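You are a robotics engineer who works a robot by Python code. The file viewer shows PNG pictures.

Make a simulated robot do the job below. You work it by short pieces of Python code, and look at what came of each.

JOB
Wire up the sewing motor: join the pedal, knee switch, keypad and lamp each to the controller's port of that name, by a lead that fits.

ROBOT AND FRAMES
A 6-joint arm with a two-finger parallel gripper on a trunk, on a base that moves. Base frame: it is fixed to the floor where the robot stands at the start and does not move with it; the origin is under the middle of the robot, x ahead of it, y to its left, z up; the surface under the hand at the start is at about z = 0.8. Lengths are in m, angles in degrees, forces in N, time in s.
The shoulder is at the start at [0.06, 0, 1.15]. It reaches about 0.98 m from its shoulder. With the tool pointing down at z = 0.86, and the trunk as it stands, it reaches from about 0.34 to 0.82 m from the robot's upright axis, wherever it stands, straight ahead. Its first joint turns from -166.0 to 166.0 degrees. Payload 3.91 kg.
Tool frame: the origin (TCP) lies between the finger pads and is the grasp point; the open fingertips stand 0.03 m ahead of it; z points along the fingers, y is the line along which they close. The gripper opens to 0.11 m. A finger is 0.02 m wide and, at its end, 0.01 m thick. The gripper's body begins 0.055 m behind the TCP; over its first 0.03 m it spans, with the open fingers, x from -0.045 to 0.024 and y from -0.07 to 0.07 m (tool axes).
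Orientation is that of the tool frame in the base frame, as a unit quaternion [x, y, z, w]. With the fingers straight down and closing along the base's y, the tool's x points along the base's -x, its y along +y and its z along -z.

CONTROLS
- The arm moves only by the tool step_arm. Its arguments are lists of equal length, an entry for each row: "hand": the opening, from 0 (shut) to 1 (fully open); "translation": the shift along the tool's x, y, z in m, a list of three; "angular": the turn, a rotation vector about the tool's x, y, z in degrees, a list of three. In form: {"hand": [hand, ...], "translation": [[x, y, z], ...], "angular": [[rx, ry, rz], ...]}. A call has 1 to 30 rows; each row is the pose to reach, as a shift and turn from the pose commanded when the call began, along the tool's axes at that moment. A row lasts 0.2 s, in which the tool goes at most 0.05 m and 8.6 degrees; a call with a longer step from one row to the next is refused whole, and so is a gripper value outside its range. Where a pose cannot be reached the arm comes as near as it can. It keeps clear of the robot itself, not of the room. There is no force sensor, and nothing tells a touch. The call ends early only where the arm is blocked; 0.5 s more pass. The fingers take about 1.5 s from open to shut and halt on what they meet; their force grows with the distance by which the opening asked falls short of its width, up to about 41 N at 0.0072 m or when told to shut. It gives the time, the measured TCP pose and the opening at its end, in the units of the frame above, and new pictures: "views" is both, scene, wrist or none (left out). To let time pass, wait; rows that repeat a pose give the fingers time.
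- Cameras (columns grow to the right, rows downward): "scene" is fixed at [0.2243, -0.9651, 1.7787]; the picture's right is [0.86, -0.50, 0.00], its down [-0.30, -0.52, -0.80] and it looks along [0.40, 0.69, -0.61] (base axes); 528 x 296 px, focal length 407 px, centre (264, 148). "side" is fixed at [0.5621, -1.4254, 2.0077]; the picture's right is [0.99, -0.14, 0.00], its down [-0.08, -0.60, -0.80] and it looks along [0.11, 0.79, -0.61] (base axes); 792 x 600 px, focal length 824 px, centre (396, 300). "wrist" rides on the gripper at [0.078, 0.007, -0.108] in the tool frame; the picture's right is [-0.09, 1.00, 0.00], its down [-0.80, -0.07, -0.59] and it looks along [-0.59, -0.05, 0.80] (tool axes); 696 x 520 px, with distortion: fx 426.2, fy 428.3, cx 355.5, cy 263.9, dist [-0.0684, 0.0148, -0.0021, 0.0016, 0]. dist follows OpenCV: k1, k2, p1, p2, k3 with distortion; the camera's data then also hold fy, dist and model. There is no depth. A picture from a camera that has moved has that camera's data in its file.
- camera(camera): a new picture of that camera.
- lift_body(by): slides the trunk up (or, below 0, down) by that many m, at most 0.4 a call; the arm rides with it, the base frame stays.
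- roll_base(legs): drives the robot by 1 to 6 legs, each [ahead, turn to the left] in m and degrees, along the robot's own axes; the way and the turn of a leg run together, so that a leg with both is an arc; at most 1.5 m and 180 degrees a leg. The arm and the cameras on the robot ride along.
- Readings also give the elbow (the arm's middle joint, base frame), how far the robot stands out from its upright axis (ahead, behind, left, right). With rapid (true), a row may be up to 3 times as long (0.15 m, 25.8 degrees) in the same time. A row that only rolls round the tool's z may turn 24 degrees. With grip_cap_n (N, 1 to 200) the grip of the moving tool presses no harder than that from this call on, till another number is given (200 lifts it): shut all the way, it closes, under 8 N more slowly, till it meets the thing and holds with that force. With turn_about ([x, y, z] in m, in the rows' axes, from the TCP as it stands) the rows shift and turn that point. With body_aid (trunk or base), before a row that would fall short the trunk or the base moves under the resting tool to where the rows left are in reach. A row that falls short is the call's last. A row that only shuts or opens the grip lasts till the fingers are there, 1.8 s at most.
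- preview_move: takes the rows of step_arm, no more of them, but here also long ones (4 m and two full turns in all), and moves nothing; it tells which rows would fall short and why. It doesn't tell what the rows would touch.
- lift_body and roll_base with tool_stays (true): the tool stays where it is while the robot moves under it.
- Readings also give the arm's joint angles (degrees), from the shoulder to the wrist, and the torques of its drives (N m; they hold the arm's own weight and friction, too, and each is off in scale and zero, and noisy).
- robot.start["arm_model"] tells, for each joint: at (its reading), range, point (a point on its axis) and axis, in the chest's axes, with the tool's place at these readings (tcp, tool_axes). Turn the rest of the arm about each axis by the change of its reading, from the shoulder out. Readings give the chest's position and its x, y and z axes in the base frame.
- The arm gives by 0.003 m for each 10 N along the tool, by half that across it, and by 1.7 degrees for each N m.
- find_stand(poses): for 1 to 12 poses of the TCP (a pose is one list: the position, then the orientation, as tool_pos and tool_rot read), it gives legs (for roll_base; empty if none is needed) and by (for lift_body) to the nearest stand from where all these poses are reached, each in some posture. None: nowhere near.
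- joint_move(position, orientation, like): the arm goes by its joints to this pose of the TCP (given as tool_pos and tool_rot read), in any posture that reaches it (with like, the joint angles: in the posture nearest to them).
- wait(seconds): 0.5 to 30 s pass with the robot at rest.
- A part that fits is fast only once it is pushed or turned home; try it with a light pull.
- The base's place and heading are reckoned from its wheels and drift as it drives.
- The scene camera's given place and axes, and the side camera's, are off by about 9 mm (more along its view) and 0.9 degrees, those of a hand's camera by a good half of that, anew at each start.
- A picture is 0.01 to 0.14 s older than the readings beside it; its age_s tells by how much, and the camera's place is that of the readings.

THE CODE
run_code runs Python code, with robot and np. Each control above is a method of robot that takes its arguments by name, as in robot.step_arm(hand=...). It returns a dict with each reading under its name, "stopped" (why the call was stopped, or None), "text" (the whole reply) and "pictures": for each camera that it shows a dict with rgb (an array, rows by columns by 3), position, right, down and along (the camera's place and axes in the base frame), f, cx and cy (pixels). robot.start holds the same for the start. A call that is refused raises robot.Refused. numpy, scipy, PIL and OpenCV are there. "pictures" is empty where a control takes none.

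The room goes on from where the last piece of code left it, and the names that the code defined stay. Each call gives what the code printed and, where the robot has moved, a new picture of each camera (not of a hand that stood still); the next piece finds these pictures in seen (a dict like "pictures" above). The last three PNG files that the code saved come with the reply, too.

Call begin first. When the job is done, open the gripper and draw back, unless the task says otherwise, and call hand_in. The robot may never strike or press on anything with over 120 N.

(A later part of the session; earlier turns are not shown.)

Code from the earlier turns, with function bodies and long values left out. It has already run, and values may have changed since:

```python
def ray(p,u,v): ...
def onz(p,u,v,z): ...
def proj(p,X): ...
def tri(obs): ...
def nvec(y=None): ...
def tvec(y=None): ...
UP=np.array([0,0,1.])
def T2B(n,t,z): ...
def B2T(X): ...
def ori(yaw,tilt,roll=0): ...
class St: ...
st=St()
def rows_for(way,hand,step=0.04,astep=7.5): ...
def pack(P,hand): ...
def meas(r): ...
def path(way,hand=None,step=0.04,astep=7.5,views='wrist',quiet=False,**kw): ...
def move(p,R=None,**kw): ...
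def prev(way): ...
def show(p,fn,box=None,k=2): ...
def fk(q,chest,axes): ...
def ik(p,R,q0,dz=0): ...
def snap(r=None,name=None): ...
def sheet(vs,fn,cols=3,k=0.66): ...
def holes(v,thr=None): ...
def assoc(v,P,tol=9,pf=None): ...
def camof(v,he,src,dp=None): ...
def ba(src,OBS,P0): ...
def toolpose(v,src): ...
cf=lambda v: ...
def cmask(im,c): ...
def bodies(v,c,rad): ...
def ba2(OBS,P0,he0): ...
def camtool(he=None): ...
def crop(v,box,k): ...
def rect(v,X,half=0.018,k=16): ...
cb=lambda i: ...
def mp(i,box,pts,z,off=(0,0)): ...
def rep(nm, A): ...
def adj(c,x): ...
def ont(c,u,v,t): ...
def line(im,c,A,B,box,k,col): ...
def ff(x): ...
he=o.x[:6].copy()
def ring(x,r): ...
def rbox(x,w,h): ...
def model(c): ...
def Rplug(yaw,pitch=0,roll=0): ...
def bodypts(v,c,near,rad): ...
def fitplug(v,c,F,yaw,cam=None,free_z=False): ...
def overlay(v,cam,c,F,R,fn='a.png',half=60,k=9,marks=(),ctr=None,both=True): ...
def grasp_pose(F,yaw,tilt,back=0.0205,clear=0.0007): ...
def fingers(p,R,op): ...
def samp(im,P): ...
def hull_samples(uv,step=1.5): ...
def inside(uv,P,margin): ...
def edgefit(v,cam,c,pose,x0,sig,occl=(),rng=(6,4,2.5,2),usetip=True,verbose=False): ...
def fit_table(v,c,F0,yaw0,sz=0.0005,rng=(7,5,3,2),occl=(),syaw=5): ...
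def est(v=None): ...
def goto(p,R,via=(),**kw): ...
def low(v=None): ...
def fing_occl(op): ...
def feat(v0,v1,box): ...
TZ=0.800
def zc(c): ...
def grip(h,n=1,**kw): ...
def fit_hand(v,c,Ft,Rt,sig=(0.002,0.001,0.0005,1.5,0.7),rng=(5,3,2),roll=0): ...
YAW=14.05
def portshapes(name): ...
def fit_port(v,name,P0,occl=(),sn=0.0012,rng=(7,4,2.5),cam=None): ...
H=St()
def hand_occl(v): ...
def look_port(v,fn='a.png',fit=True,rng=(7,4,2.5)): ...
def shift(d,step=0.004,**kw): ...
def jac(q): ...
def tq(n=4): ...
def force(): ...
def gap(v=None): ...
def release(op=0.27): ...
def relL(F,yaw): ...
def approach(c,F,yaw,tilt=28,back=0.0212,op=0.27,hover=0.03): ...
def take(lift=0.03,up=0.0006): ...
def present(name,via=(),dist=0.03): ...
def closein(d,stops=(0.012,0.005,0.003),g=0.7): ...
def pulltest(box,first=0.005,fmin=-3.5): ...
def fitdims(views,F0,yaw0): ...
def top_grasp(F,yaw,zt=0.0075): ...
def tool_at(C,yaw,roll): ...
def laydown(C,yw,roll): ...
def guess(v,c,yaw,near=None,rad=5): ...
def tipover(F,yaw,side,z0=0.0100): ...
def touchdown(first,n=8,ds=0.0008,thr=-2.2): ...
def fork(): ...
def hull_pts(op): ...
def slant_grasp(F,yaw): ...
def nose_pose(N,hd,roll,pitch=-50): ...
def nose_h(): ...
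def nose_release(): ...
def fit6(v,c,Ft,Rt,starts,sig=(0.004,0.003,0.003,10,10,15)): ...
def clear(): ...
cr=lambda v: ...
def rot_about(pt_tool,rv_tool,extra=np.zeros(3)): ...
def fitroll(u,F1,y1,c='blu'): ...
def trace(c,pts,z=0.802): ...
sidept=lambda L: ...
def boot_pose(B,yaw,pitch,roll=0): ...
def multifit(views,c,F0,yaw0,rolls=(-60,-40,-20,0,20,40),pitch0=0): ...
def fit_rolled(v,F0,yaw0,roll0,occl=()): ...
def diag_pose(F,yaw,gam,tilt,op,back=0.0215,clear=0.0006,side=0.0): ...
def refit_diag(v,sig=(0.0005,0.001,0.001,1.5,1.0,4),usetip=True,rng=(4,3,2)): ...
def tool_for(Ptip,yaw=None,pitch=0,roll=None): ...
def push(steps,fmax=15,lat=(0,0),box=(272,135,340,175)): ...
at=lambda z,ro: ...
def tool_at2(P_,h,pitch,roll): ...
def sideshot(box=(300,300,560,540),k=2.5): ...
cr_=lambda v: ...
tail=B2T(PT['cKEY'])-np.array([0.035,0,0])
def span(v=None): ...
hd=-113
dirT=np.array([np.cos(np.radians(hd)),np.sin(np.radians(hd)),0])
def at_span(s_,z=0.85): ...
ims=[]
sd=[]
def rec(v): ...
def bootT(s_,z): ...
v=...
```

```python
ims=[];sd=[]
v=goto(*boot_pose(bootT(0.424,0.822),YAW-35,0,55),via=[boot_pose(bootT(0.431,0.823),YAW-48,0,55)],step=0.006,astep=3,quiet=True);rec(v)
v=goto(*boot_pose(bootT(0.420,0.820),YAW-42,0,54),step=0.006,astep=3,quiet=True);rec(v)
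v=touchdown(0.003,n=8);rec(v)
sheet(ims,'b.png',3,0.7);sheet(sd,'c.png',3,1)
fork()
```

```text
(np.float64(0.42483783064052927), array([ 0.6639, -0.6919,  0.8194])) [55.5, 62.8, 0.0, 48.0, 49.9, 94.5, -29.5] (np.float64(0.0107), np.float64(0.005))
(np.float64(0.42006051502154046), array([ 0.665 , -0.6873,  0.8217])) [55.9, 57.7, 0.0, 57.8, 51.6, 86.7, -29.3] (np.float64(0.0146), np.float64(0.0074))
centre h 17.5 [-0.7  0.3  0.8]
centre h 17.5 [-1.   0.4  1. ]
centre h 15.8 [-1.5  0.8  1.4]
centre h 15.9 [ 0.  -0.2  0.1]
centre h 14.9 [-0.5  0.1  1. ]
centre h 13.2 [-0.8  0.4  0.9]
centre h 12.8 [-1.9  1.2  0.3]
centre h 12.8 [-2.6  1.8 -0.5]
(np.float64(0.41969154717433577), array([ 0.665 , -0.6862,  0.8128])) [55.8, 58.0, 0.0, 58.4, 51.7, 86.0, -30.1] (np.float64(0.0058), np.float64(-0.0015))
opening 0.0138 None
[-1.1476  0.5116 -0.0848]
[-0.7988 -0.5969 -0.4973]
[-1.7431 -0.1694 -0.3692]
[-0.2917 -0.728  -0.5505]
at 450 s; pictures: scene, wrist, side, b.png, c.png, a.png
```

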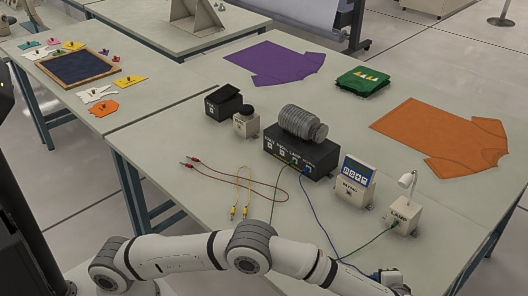

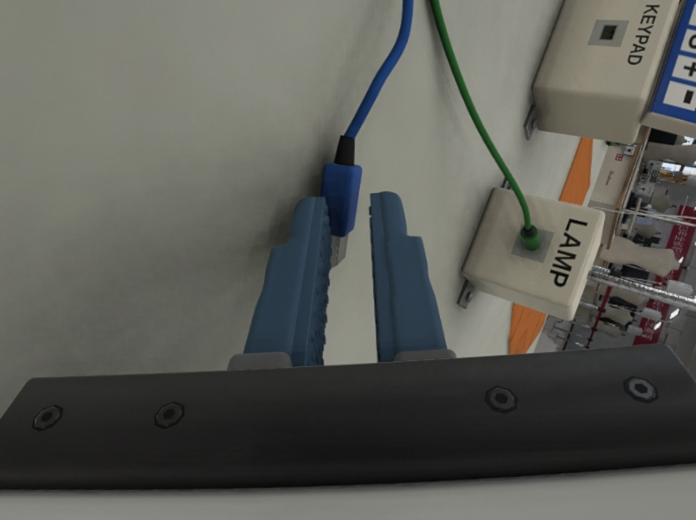

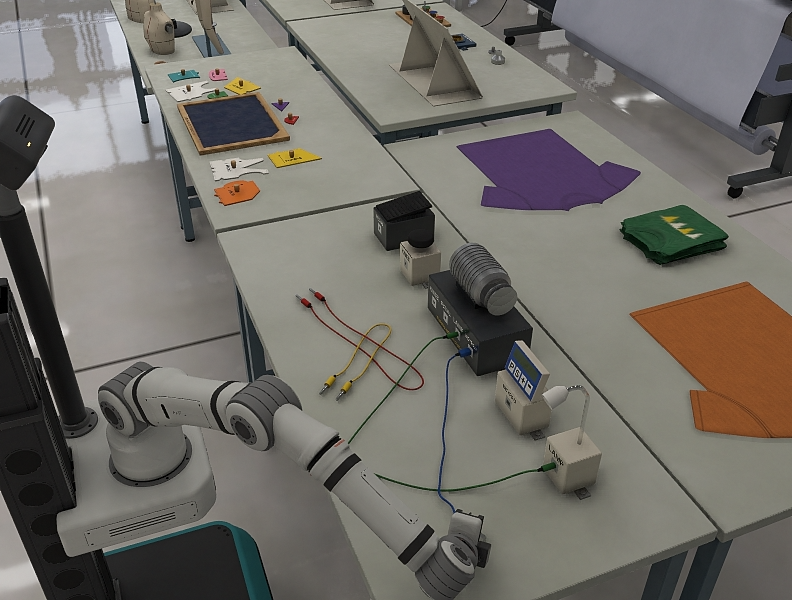

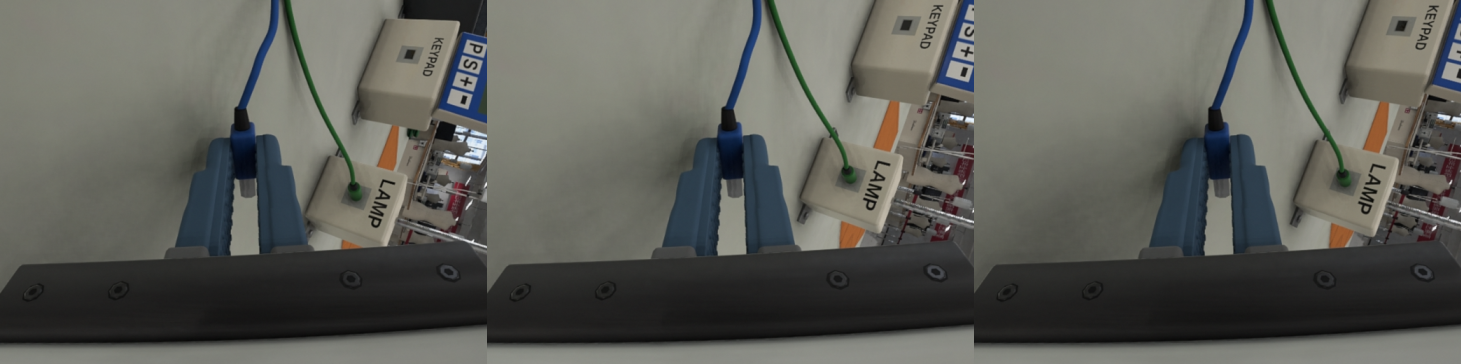

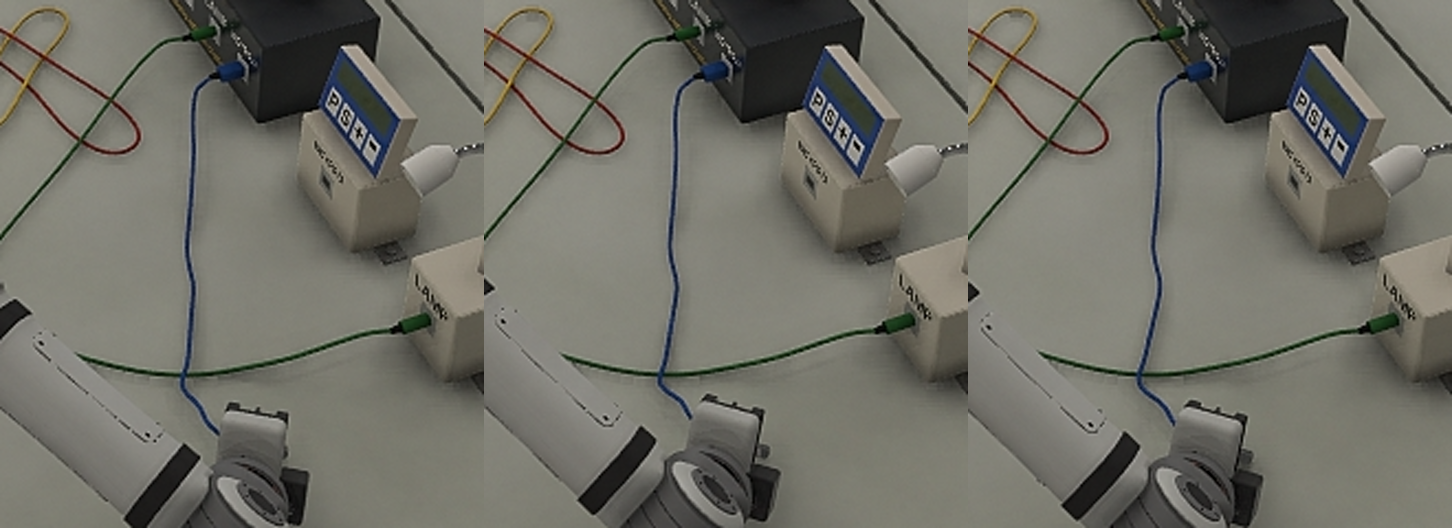

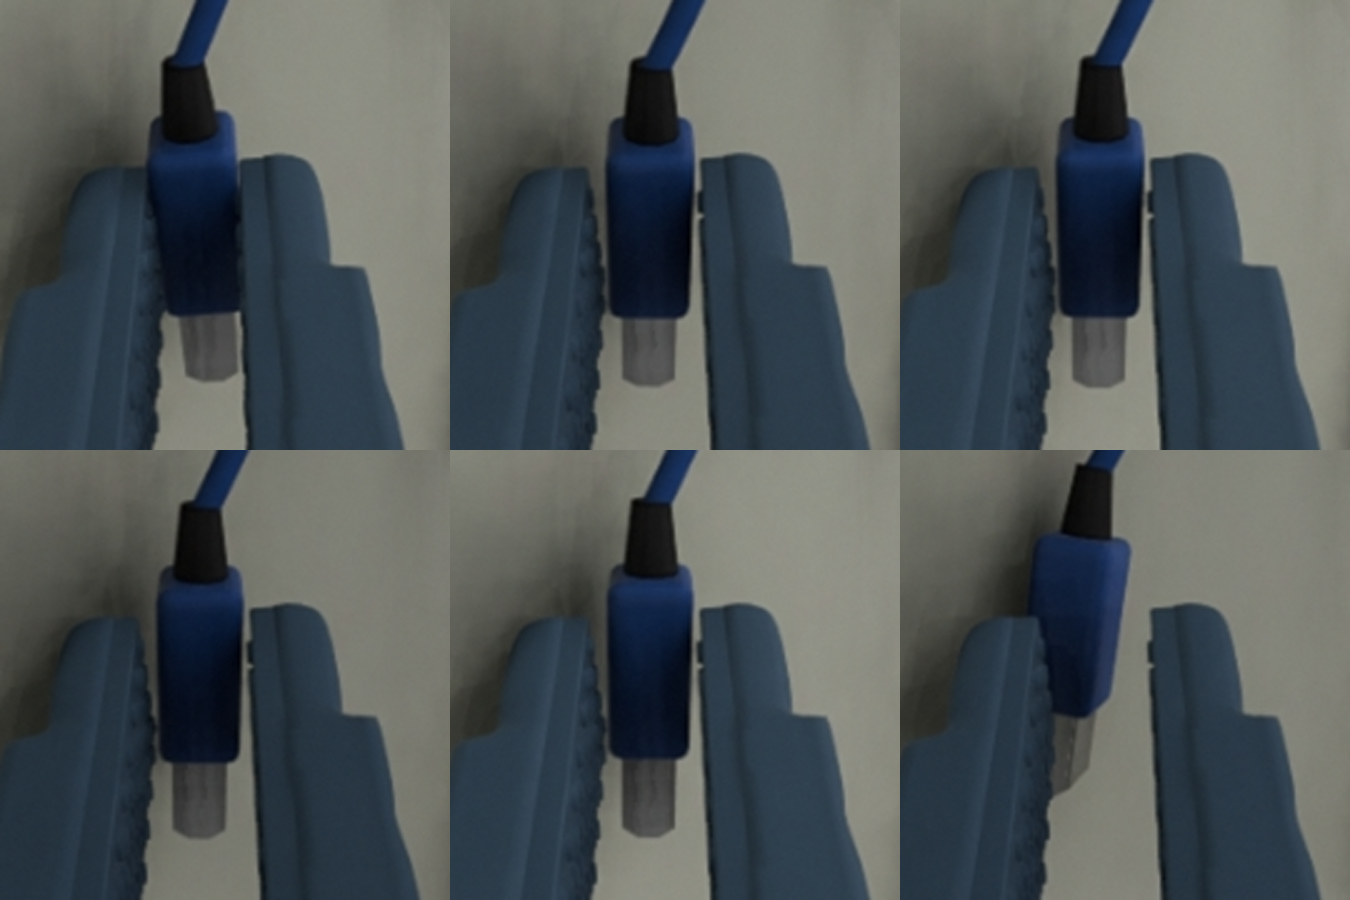

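```python
va=snap(move(st.p-st.R[:,2]*0.02+UP*0.003,step=0.004,quiet=True))
pe,Re=est();C=pe+Re@[0,0,0.058];C[2]=TZ
h_=-45
R=ori(YAW+h_,15,20)
vb=goto(C+UP*0.075+R[:,0]*-0.015-tvec(YAW+h_)*0.02,R,via=[(pe+UP*0.03,Re)],step=0.02,astep=5,hand=0.25,quiet=True)
R=ori(YAW+h_,15,0)
vc=goto(C+UP*0.075+R[:,0]*-0.005,R,step=0.02,astep=5,quiet=True)
sheet([va,vb,vc],'b.png',3,0.7)
Fg=guess(vc,'blu',YAW+h_,C);print(B2T(Fg))
out=multifit([va,vb,vc],'blu',Fg,YAW+h_,rolls=(-20,0,20,40,60,90))
```

```text
[ 0.6786 -0.7196  0.8074]
327 [ 0.6731 -0.7207  0.8074] yaw -64.0 roll -23.2 pitch -0.2 0.06 90
328 [ 0.6741 -0.7224  0.8073] yaw -66.1 roll 94.2 pitch 3.2 0.08 103
329 [ 0.6768 -0.7258  0.8073] yaw -65.1 roll -11.9 pitch 3.0 0.1 72
at 455 s; pictures: scene, wrist, side, b.png, a.png
```

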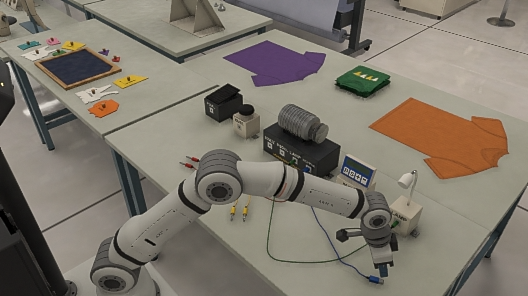

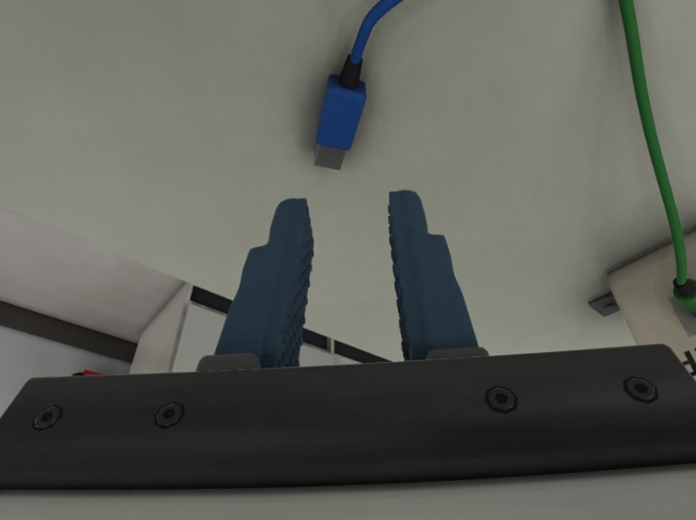

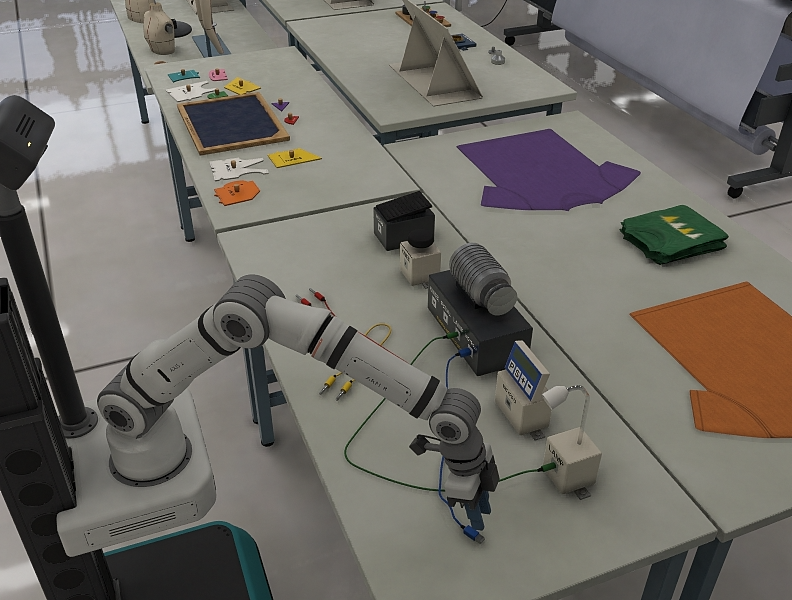

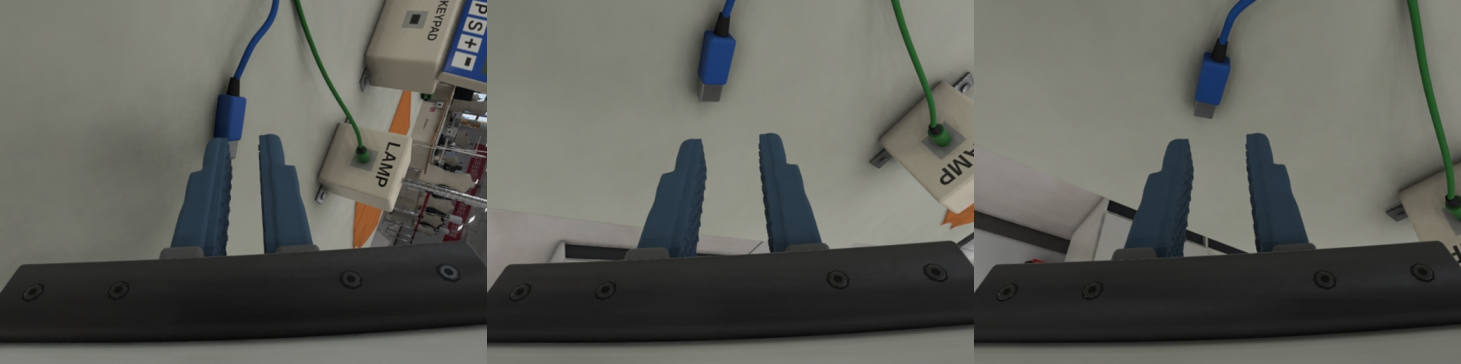

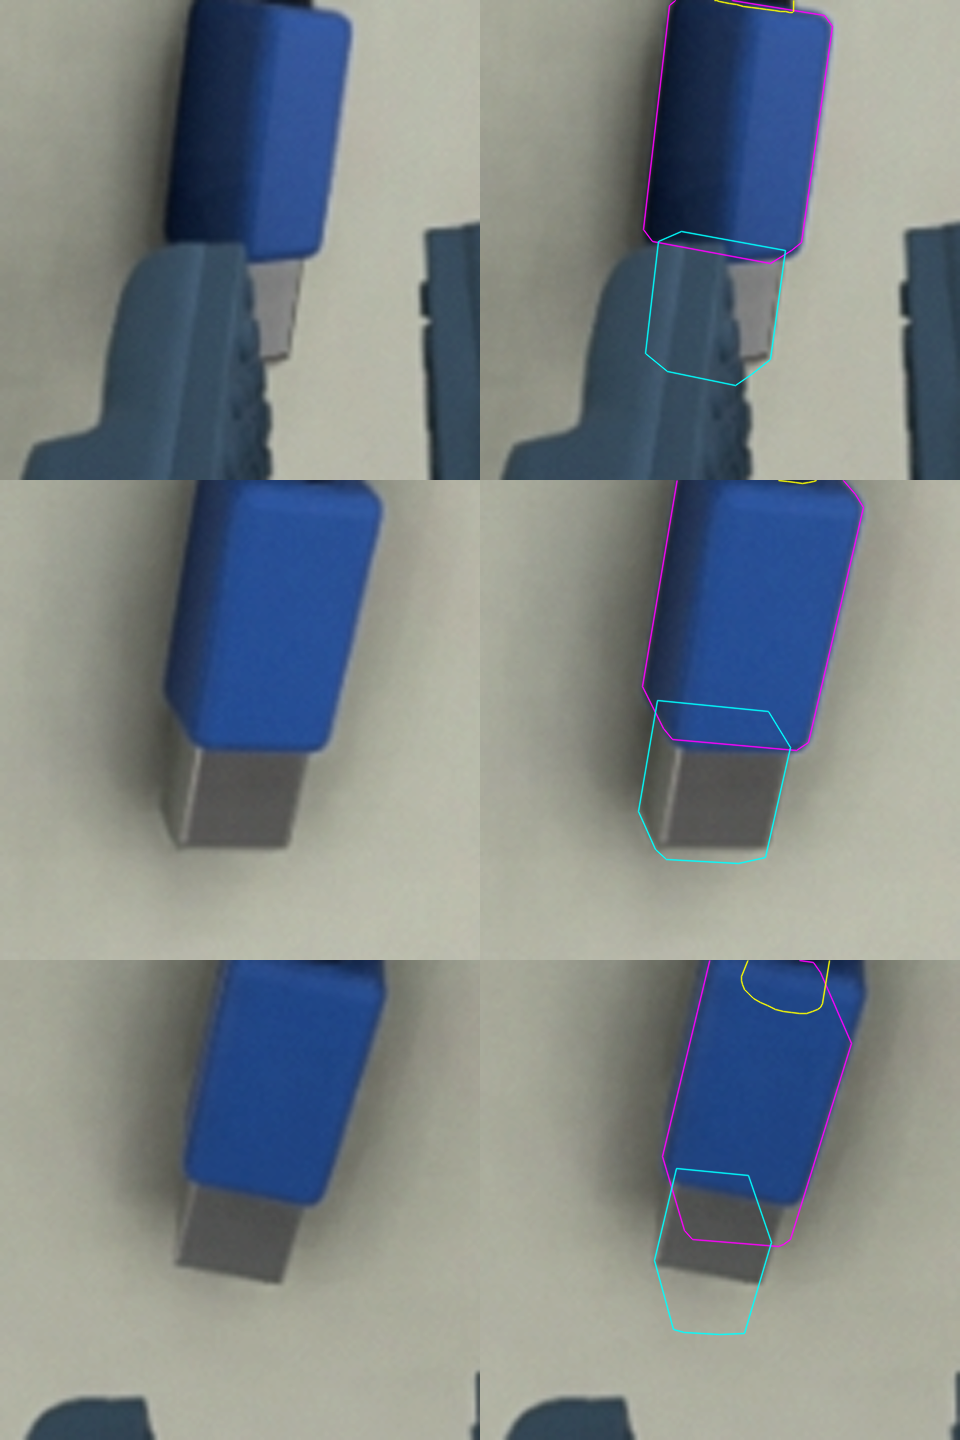

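```python
F0=T2B(0.674,-0.7225,zc('bluf'))
F,yaw=fit_table(vb,'bluf',F0,YAW-66,sz=0.0002)
F,yaw=fit_table(vc,'bluf',F,yaw,sz=0.0002)
overlay(vc,camof(vc,he,'avg'),'bluf',F,Rplug(yaw),'b.png',k=6)
F,yaw=approach('bluf',F,yaw,tilt=28)
```

```text
fit: d mm [ 1.2505  0.0316 -0.816 ] yaw rel -64.9 med res 0.11 n 147 F [ 0.6753 -0.7225  0.8048]
fit: d mm [-0.079   0.4884 -0.0521] yaw rel -64.5 med res 0.22 n 135 F [ 0.6752 -0.722   0.8048]
fit: d mm [-0.113  -0.6589  1.0753] yaw rel -64.6 med res 0.18 n 130 F [ 0.6751 -0.7226  0.8059]
fit: d mm [-0.0925  0.1136 -1.093 ] yaw rel -64.7 med res 0.23 n 124 F [ 0.675  -0.7225  0.8048]
fit: d mm [-0.3112  0.192  -0.9654] yaw rel -64.7 med res 0.19 n 126 F [ 0.6747 -0.7223  0.8038]
behind,lat,low [21.4035  0.719   2.1842]
low 2.2 f [ 0.9 -0.9 -1. ]
low 2.8 f [-0.5  0.4  0.7]
low 1.0 f [-0.1  0.2  0.1]
low 1.0 f [ 1.1 -0.8 -0.8]
low 0.0 f [-2.6  1.4 -2.3]
fit: d mm [-0.0185  0.1831 -1.1296] yaw rel -64.7 med res 0.19 n 123 F [ 0.6746 -0.7222  0.8046]
behind,lat,low [22.5188 -0.0157  0.0316]
at 461 s; pictures: scene, wrist, side, b.png, a.png
```

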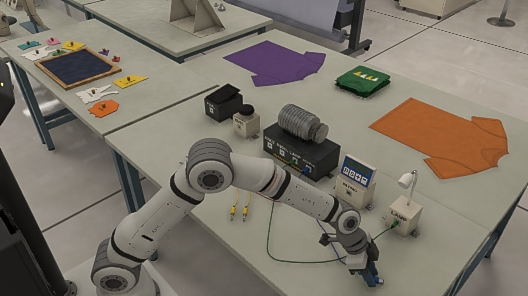

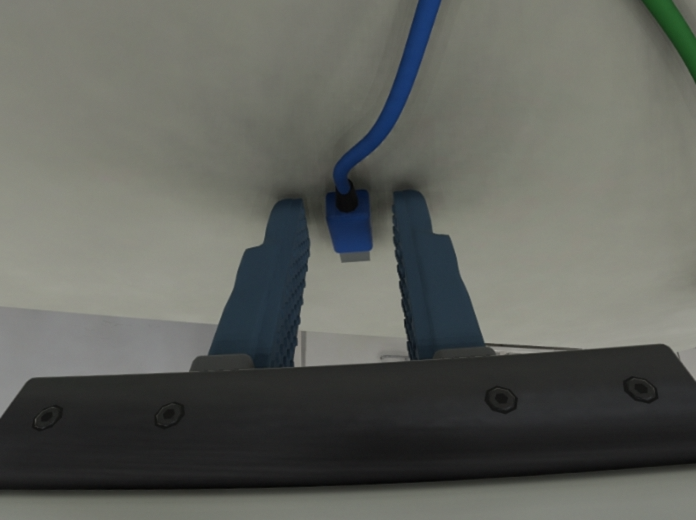

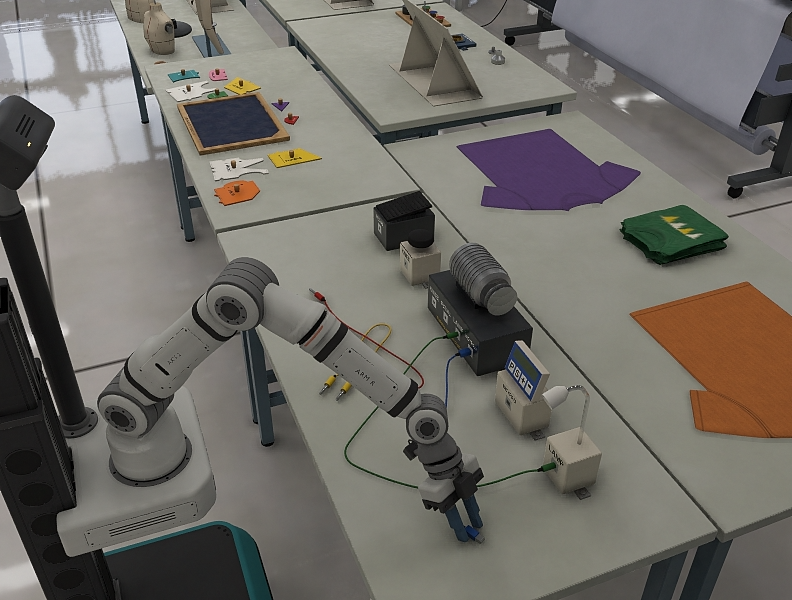

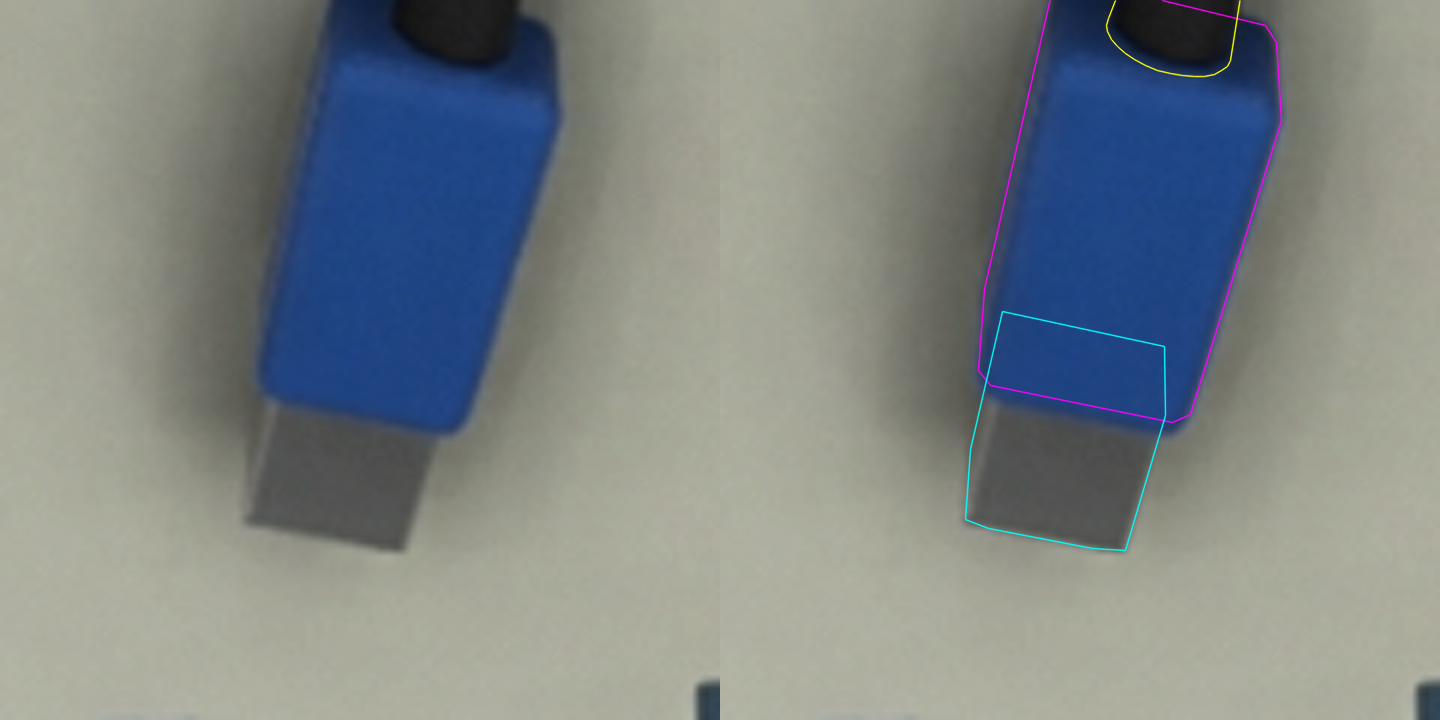

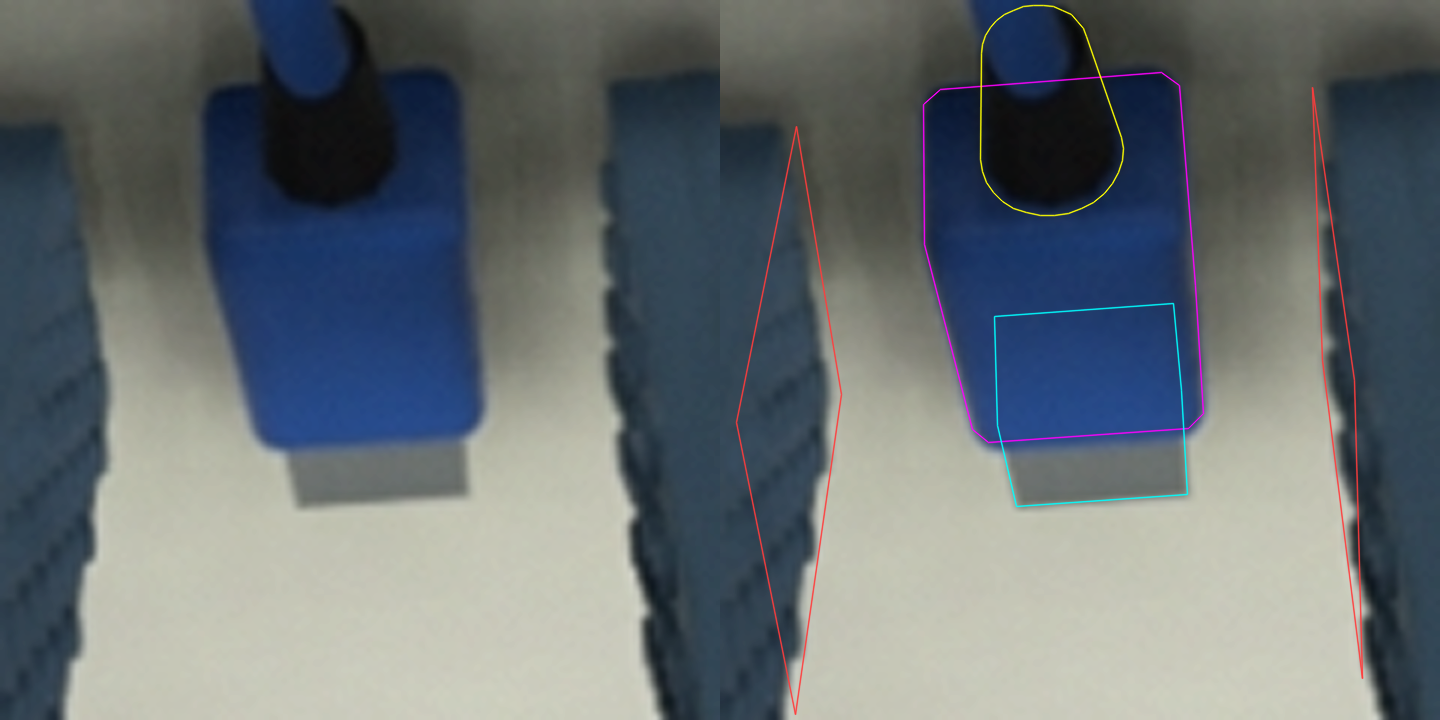

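```python
take();H.roll=0
print(H.Ft*1000)
Pp,d=present('KEY',via=[(T2B(0.70,-0.68,0.845),YAW-35),(T2B(0.715,-0.60,0.85),YAW-10),(T2B(0.74,-0.52,0.853),YAW)])
```

```text
opening 0.0143 None
opening 0.0137 None
in hand: d mm [-0.0578 -0.1637  0.0258] yaw,pitch [-0.1  0.2] res 0.11 n 41
Ft [-12.6551  -0.1637  36.5679]
[-12.6551  -0.1637  36.5679]
at [ 0.7919 -0.4707  0.8715] err mm [-1.2385  1.7896  2.8104] deg [-0.02  0.04  0.05] open 0.0137 q [21.8, 31.4, 0.0, 91.6, 20.2, 32.8, -37.7]
port [ 0.865  -0.4754  0.8451] res 0.23 140 | port-tip (ahead,left,up) mm [30.69 -4.25 -0.6 ] ang [0.  0.1 0.4] tq [-0.07, -25.75, 0.26, -10.27, 0.06, -0.53, 0.12]
at 470 s; pictures: scene, wrist, side, b.png, a.png
```

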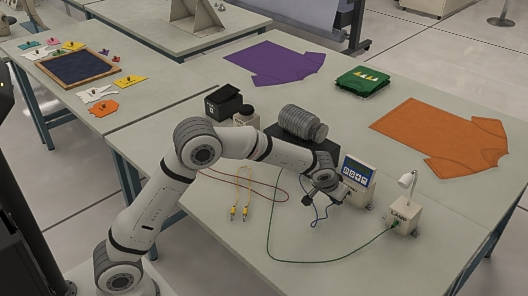

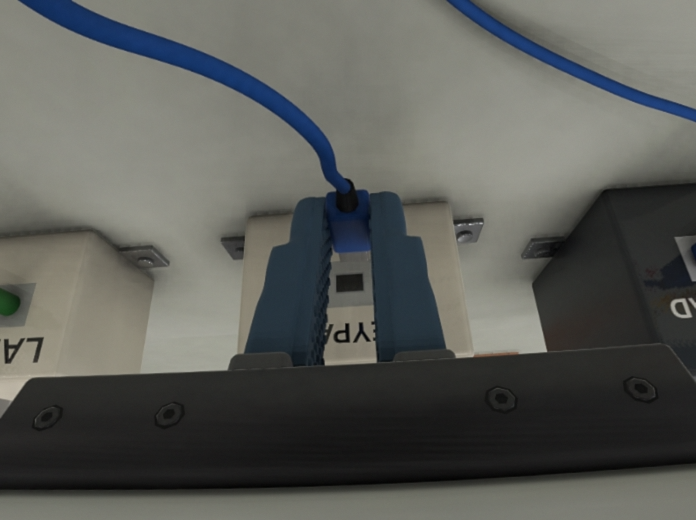

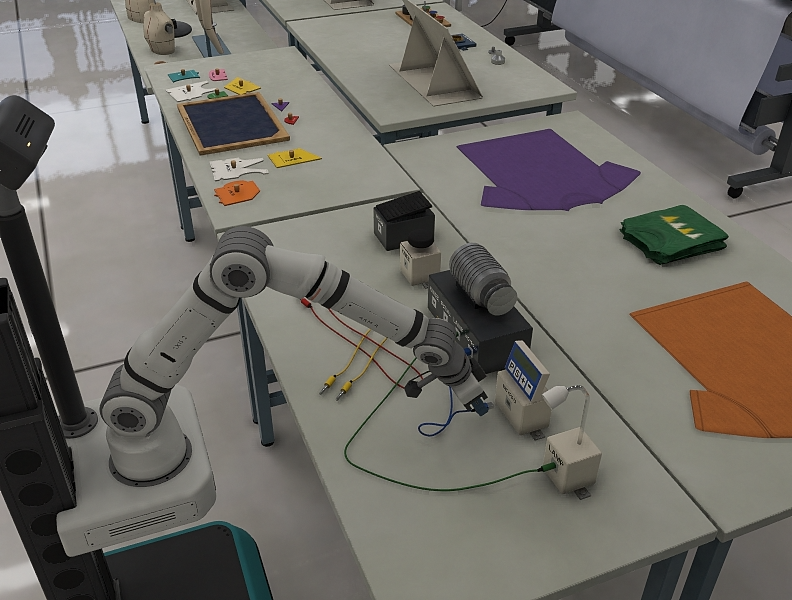

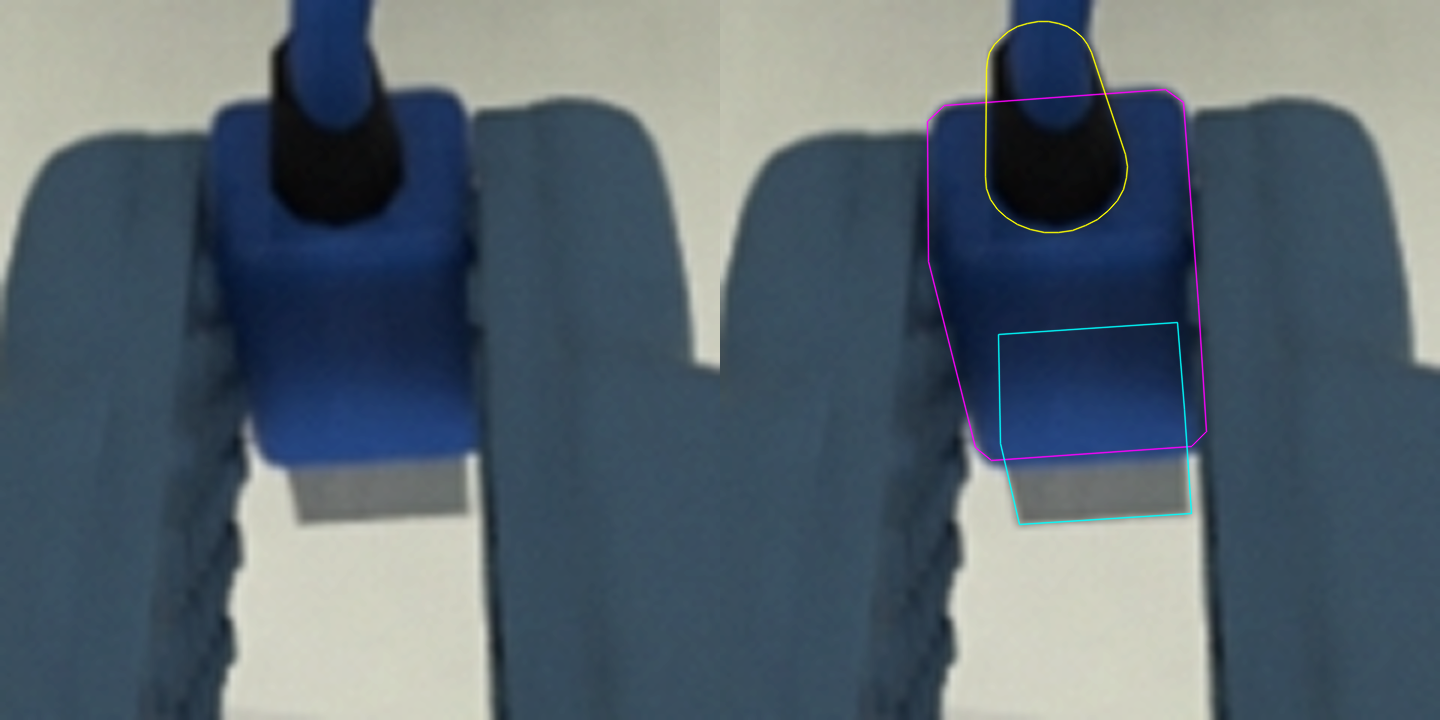

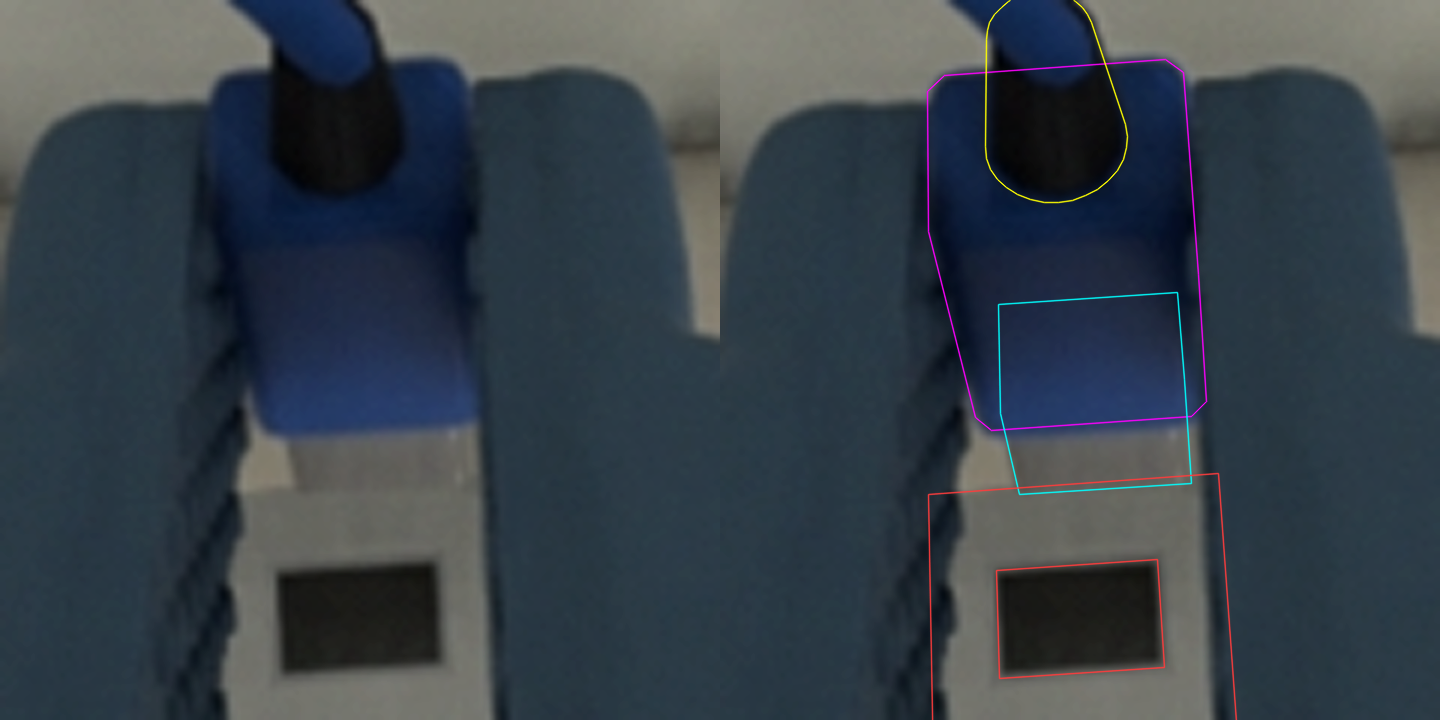

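```python
H.P=Pp.copy();d=closein(d)
```

```text
port [ 0.8649 -0.4758  0.8451] res 0.32 97 | port-tip (ahead,left,up) mm [13.32 -1.05 -0.83] ang [0.  0.1 0.4] tq [0.28, -26.96, 0.25, -10.35, 0.05, -0.56, 0.12]
port [ 0.8565 -0.4753  0.8489] res 0.07 78 | port-tip (ahead,left,up) mm [-3.79  0.78  4.03] ang [0.  0.1 0.5] tq [-0.05, -27.3, 0.19, -10.78, 0.04, -0.58, 0.17]
port [ 0.8649 -0.4753  0.8458] res 0.27 73 | port-tip (ahead,left,up) mm [ 9.79  0.13 -3.14] ang [-0.  -0.   0.4] tq [0.17, -26.25, 0.23, -11.17, -0.12, -0.42, 0.26]
at 474 s; pictures: scene, wrist, side, a.png
```

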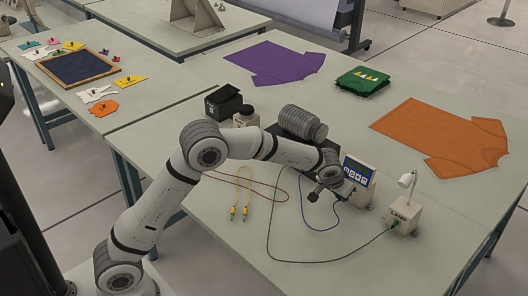

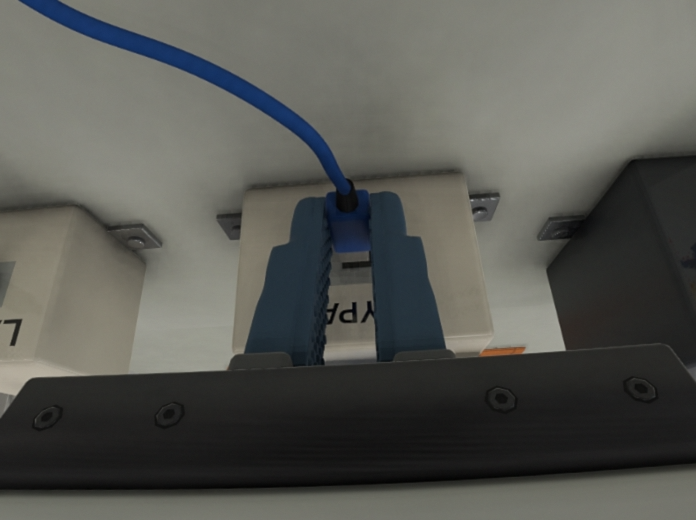

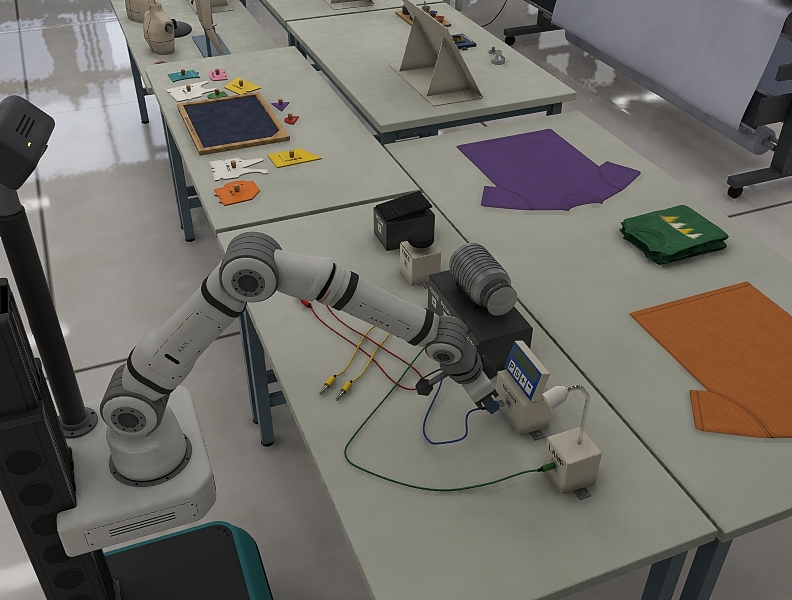

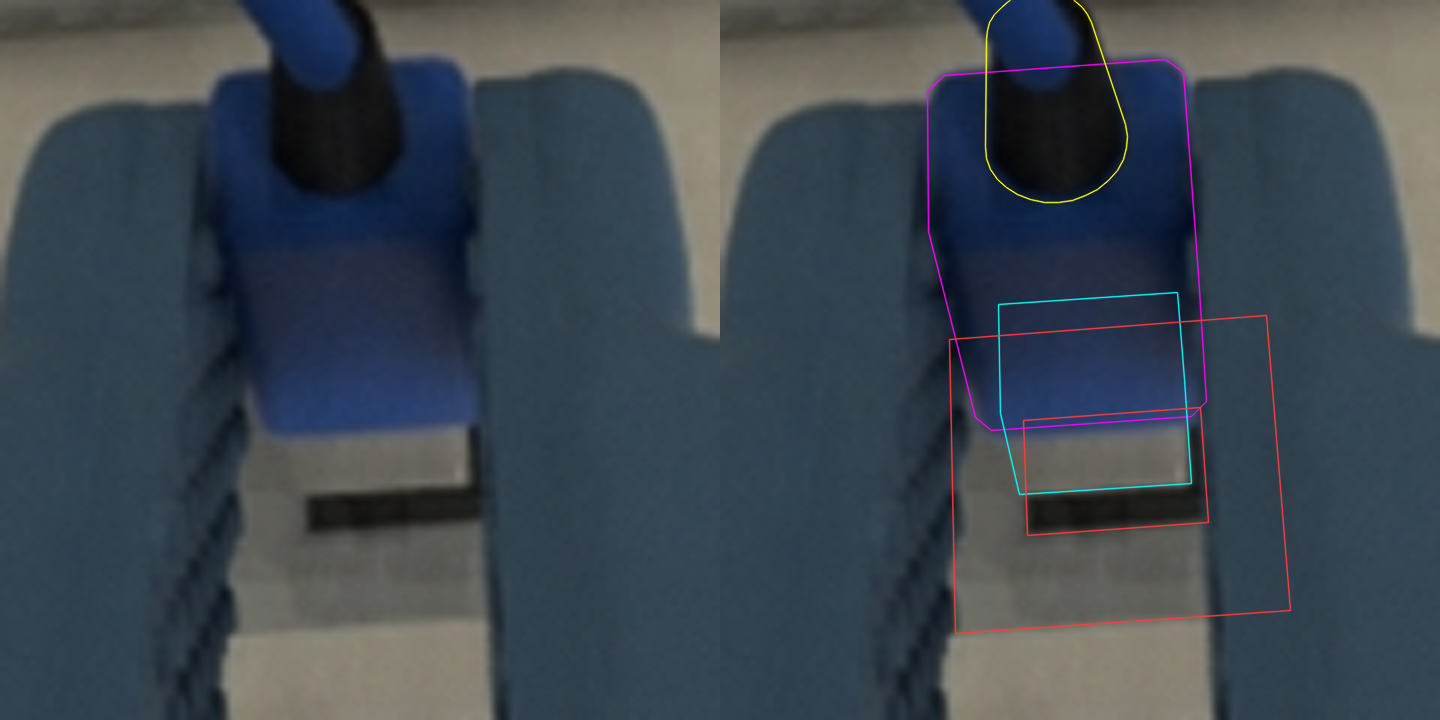

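```python
H.P=T2B(0.8649,-0.4755,0.8453)
g=gap();print(g*1000)
v=shift([g[0]-0.004,g[1],g[2]]);print(gap()*1000)
Pp,d=look_port(v,fit=False)
```

```text
[ 9.8005 -0.1013 -3.616 ]
[ 4.6411 -1.1228  0.5953]
port [ 0.8649 -0.4755  0.8453] res 0 0 | port-tip (ahead,left,up) mm [ 4.64 -1.12  0.6 ] ang [-0.   0.1  0.5] tq [0.0, -27.09, 0.36, -10.69, -0.07, -0.56, 0.23]
at 475 s; pictures: scene, wrist, side, a.png
```

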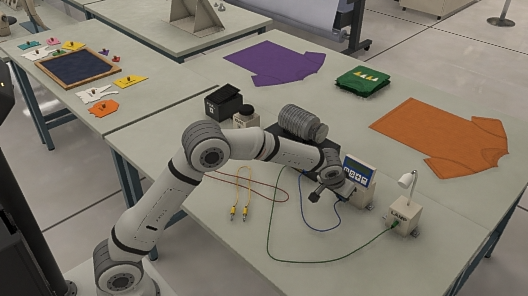

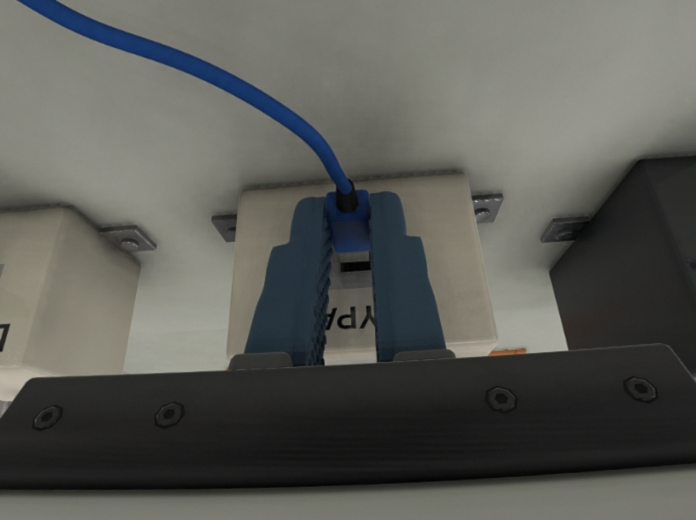

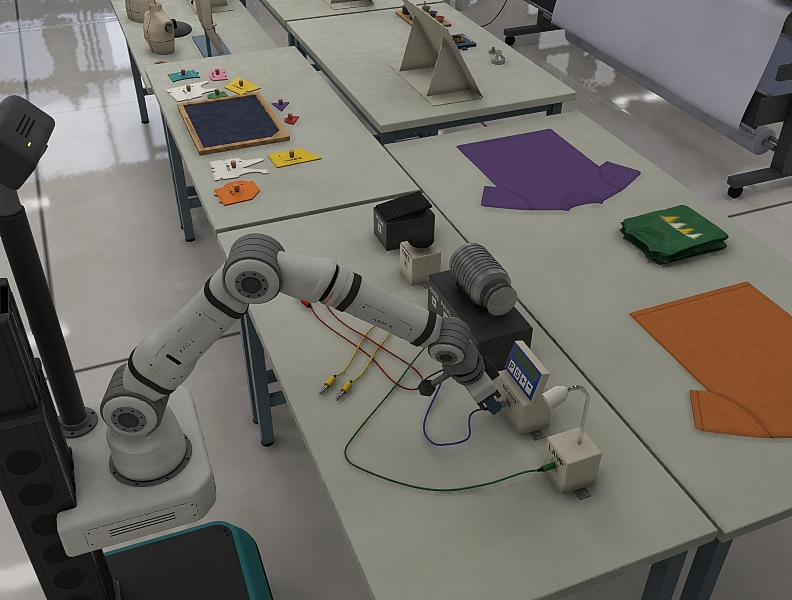

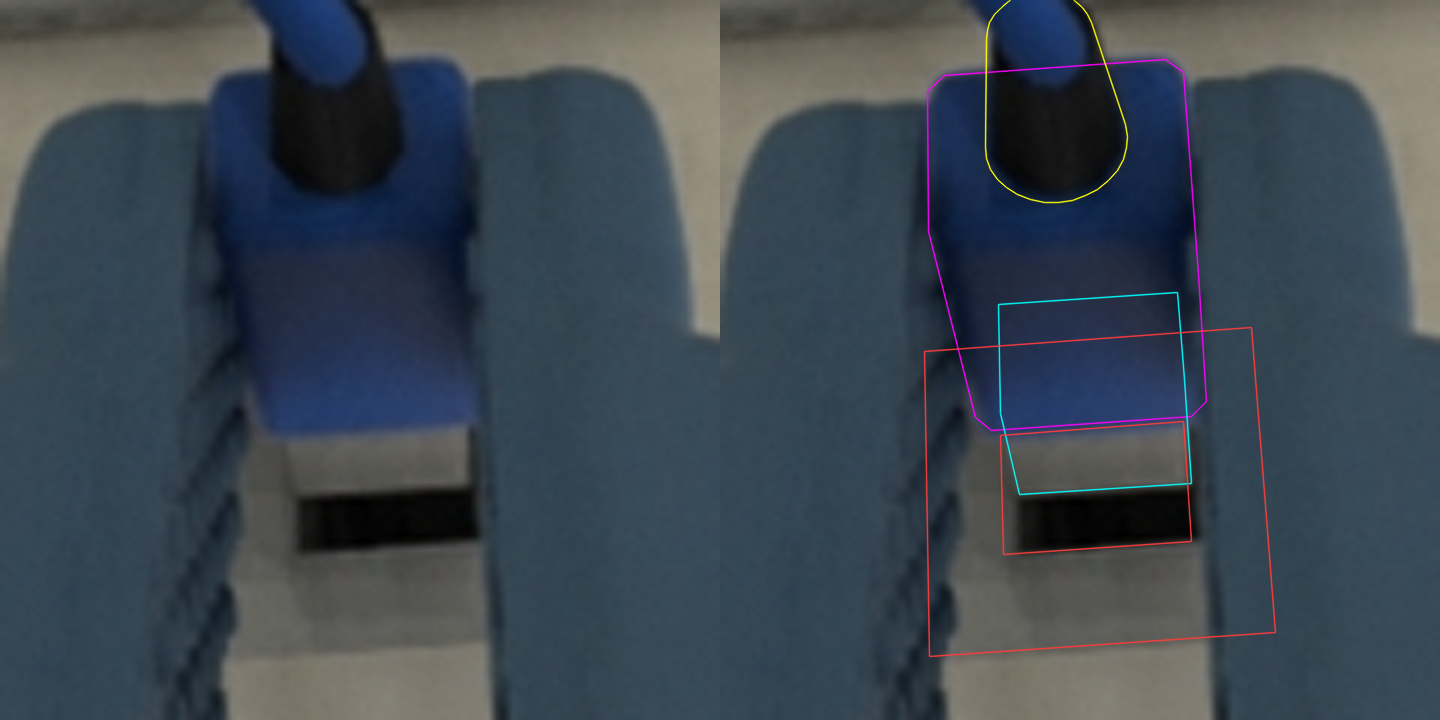

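```python
def look2(v,sn=0.0002,rng=(5,3,2)):
    Pp,e,n=fit_port(v,H.port,H.P,hand_occl(v),sn=sn,rng=rng);P0=H.P;H.P=Pp
    print('fit',round(e,2),n);Pp,d=look_port(v,fn='b.png',fit=False);return Pp,d
Pp,d=look2(v)
H.tq0=tq();H.p0=st.p.copy()
v=push([0.003,0.002,0.002,0.002,0.002],fmax=7,lat=(np.clip(d[1]*0.7,-0.001,0.001),np.clip(d[2]*0.7,-0.001,0.001)),box=(232,170,300,215))
```

```text
fit 0.49 79
port [ 0.8649 -0.4745  0.8456] res 0 0 | port-tip (ahead,left,up) mm [ 4.64 -0.16  0.87] ang [-0.   0.1  0.5] tq [0.0, -27.09, 0.36, -10.69, -0.07, -0.56, 0.23]
cmd in 3.0 gap [1.7 1.8 1. ] force [-0.6 -0.   0.1] open 0.0137 px [-0.03 -6.29]
cmd in 5.0 gap [0.2 0.8 0.8] force [ 0.8 -0.3 -0.1] open 0.0137 px [-0.47 -6.08]
cmd in 7.0 gap [-0.8  3.2  1.5] force [-0.3 -0.4  0.5] open 0.0137 px [ 0.21 -9.22]
cmd in 9.0 gap [-3.1  2.   1.9] force [ 1.5 -0.3  2.7] open 0.0137 px [  0.01 -11.07]
cmd in 11.0 gap [-5.4  1.6  1.4] force [2.5 0.2 3.4] open 0.0137 px [ -1.51 -12.84]
at 478 s; pictures: scene, wrist, side, b.png, a.png
```

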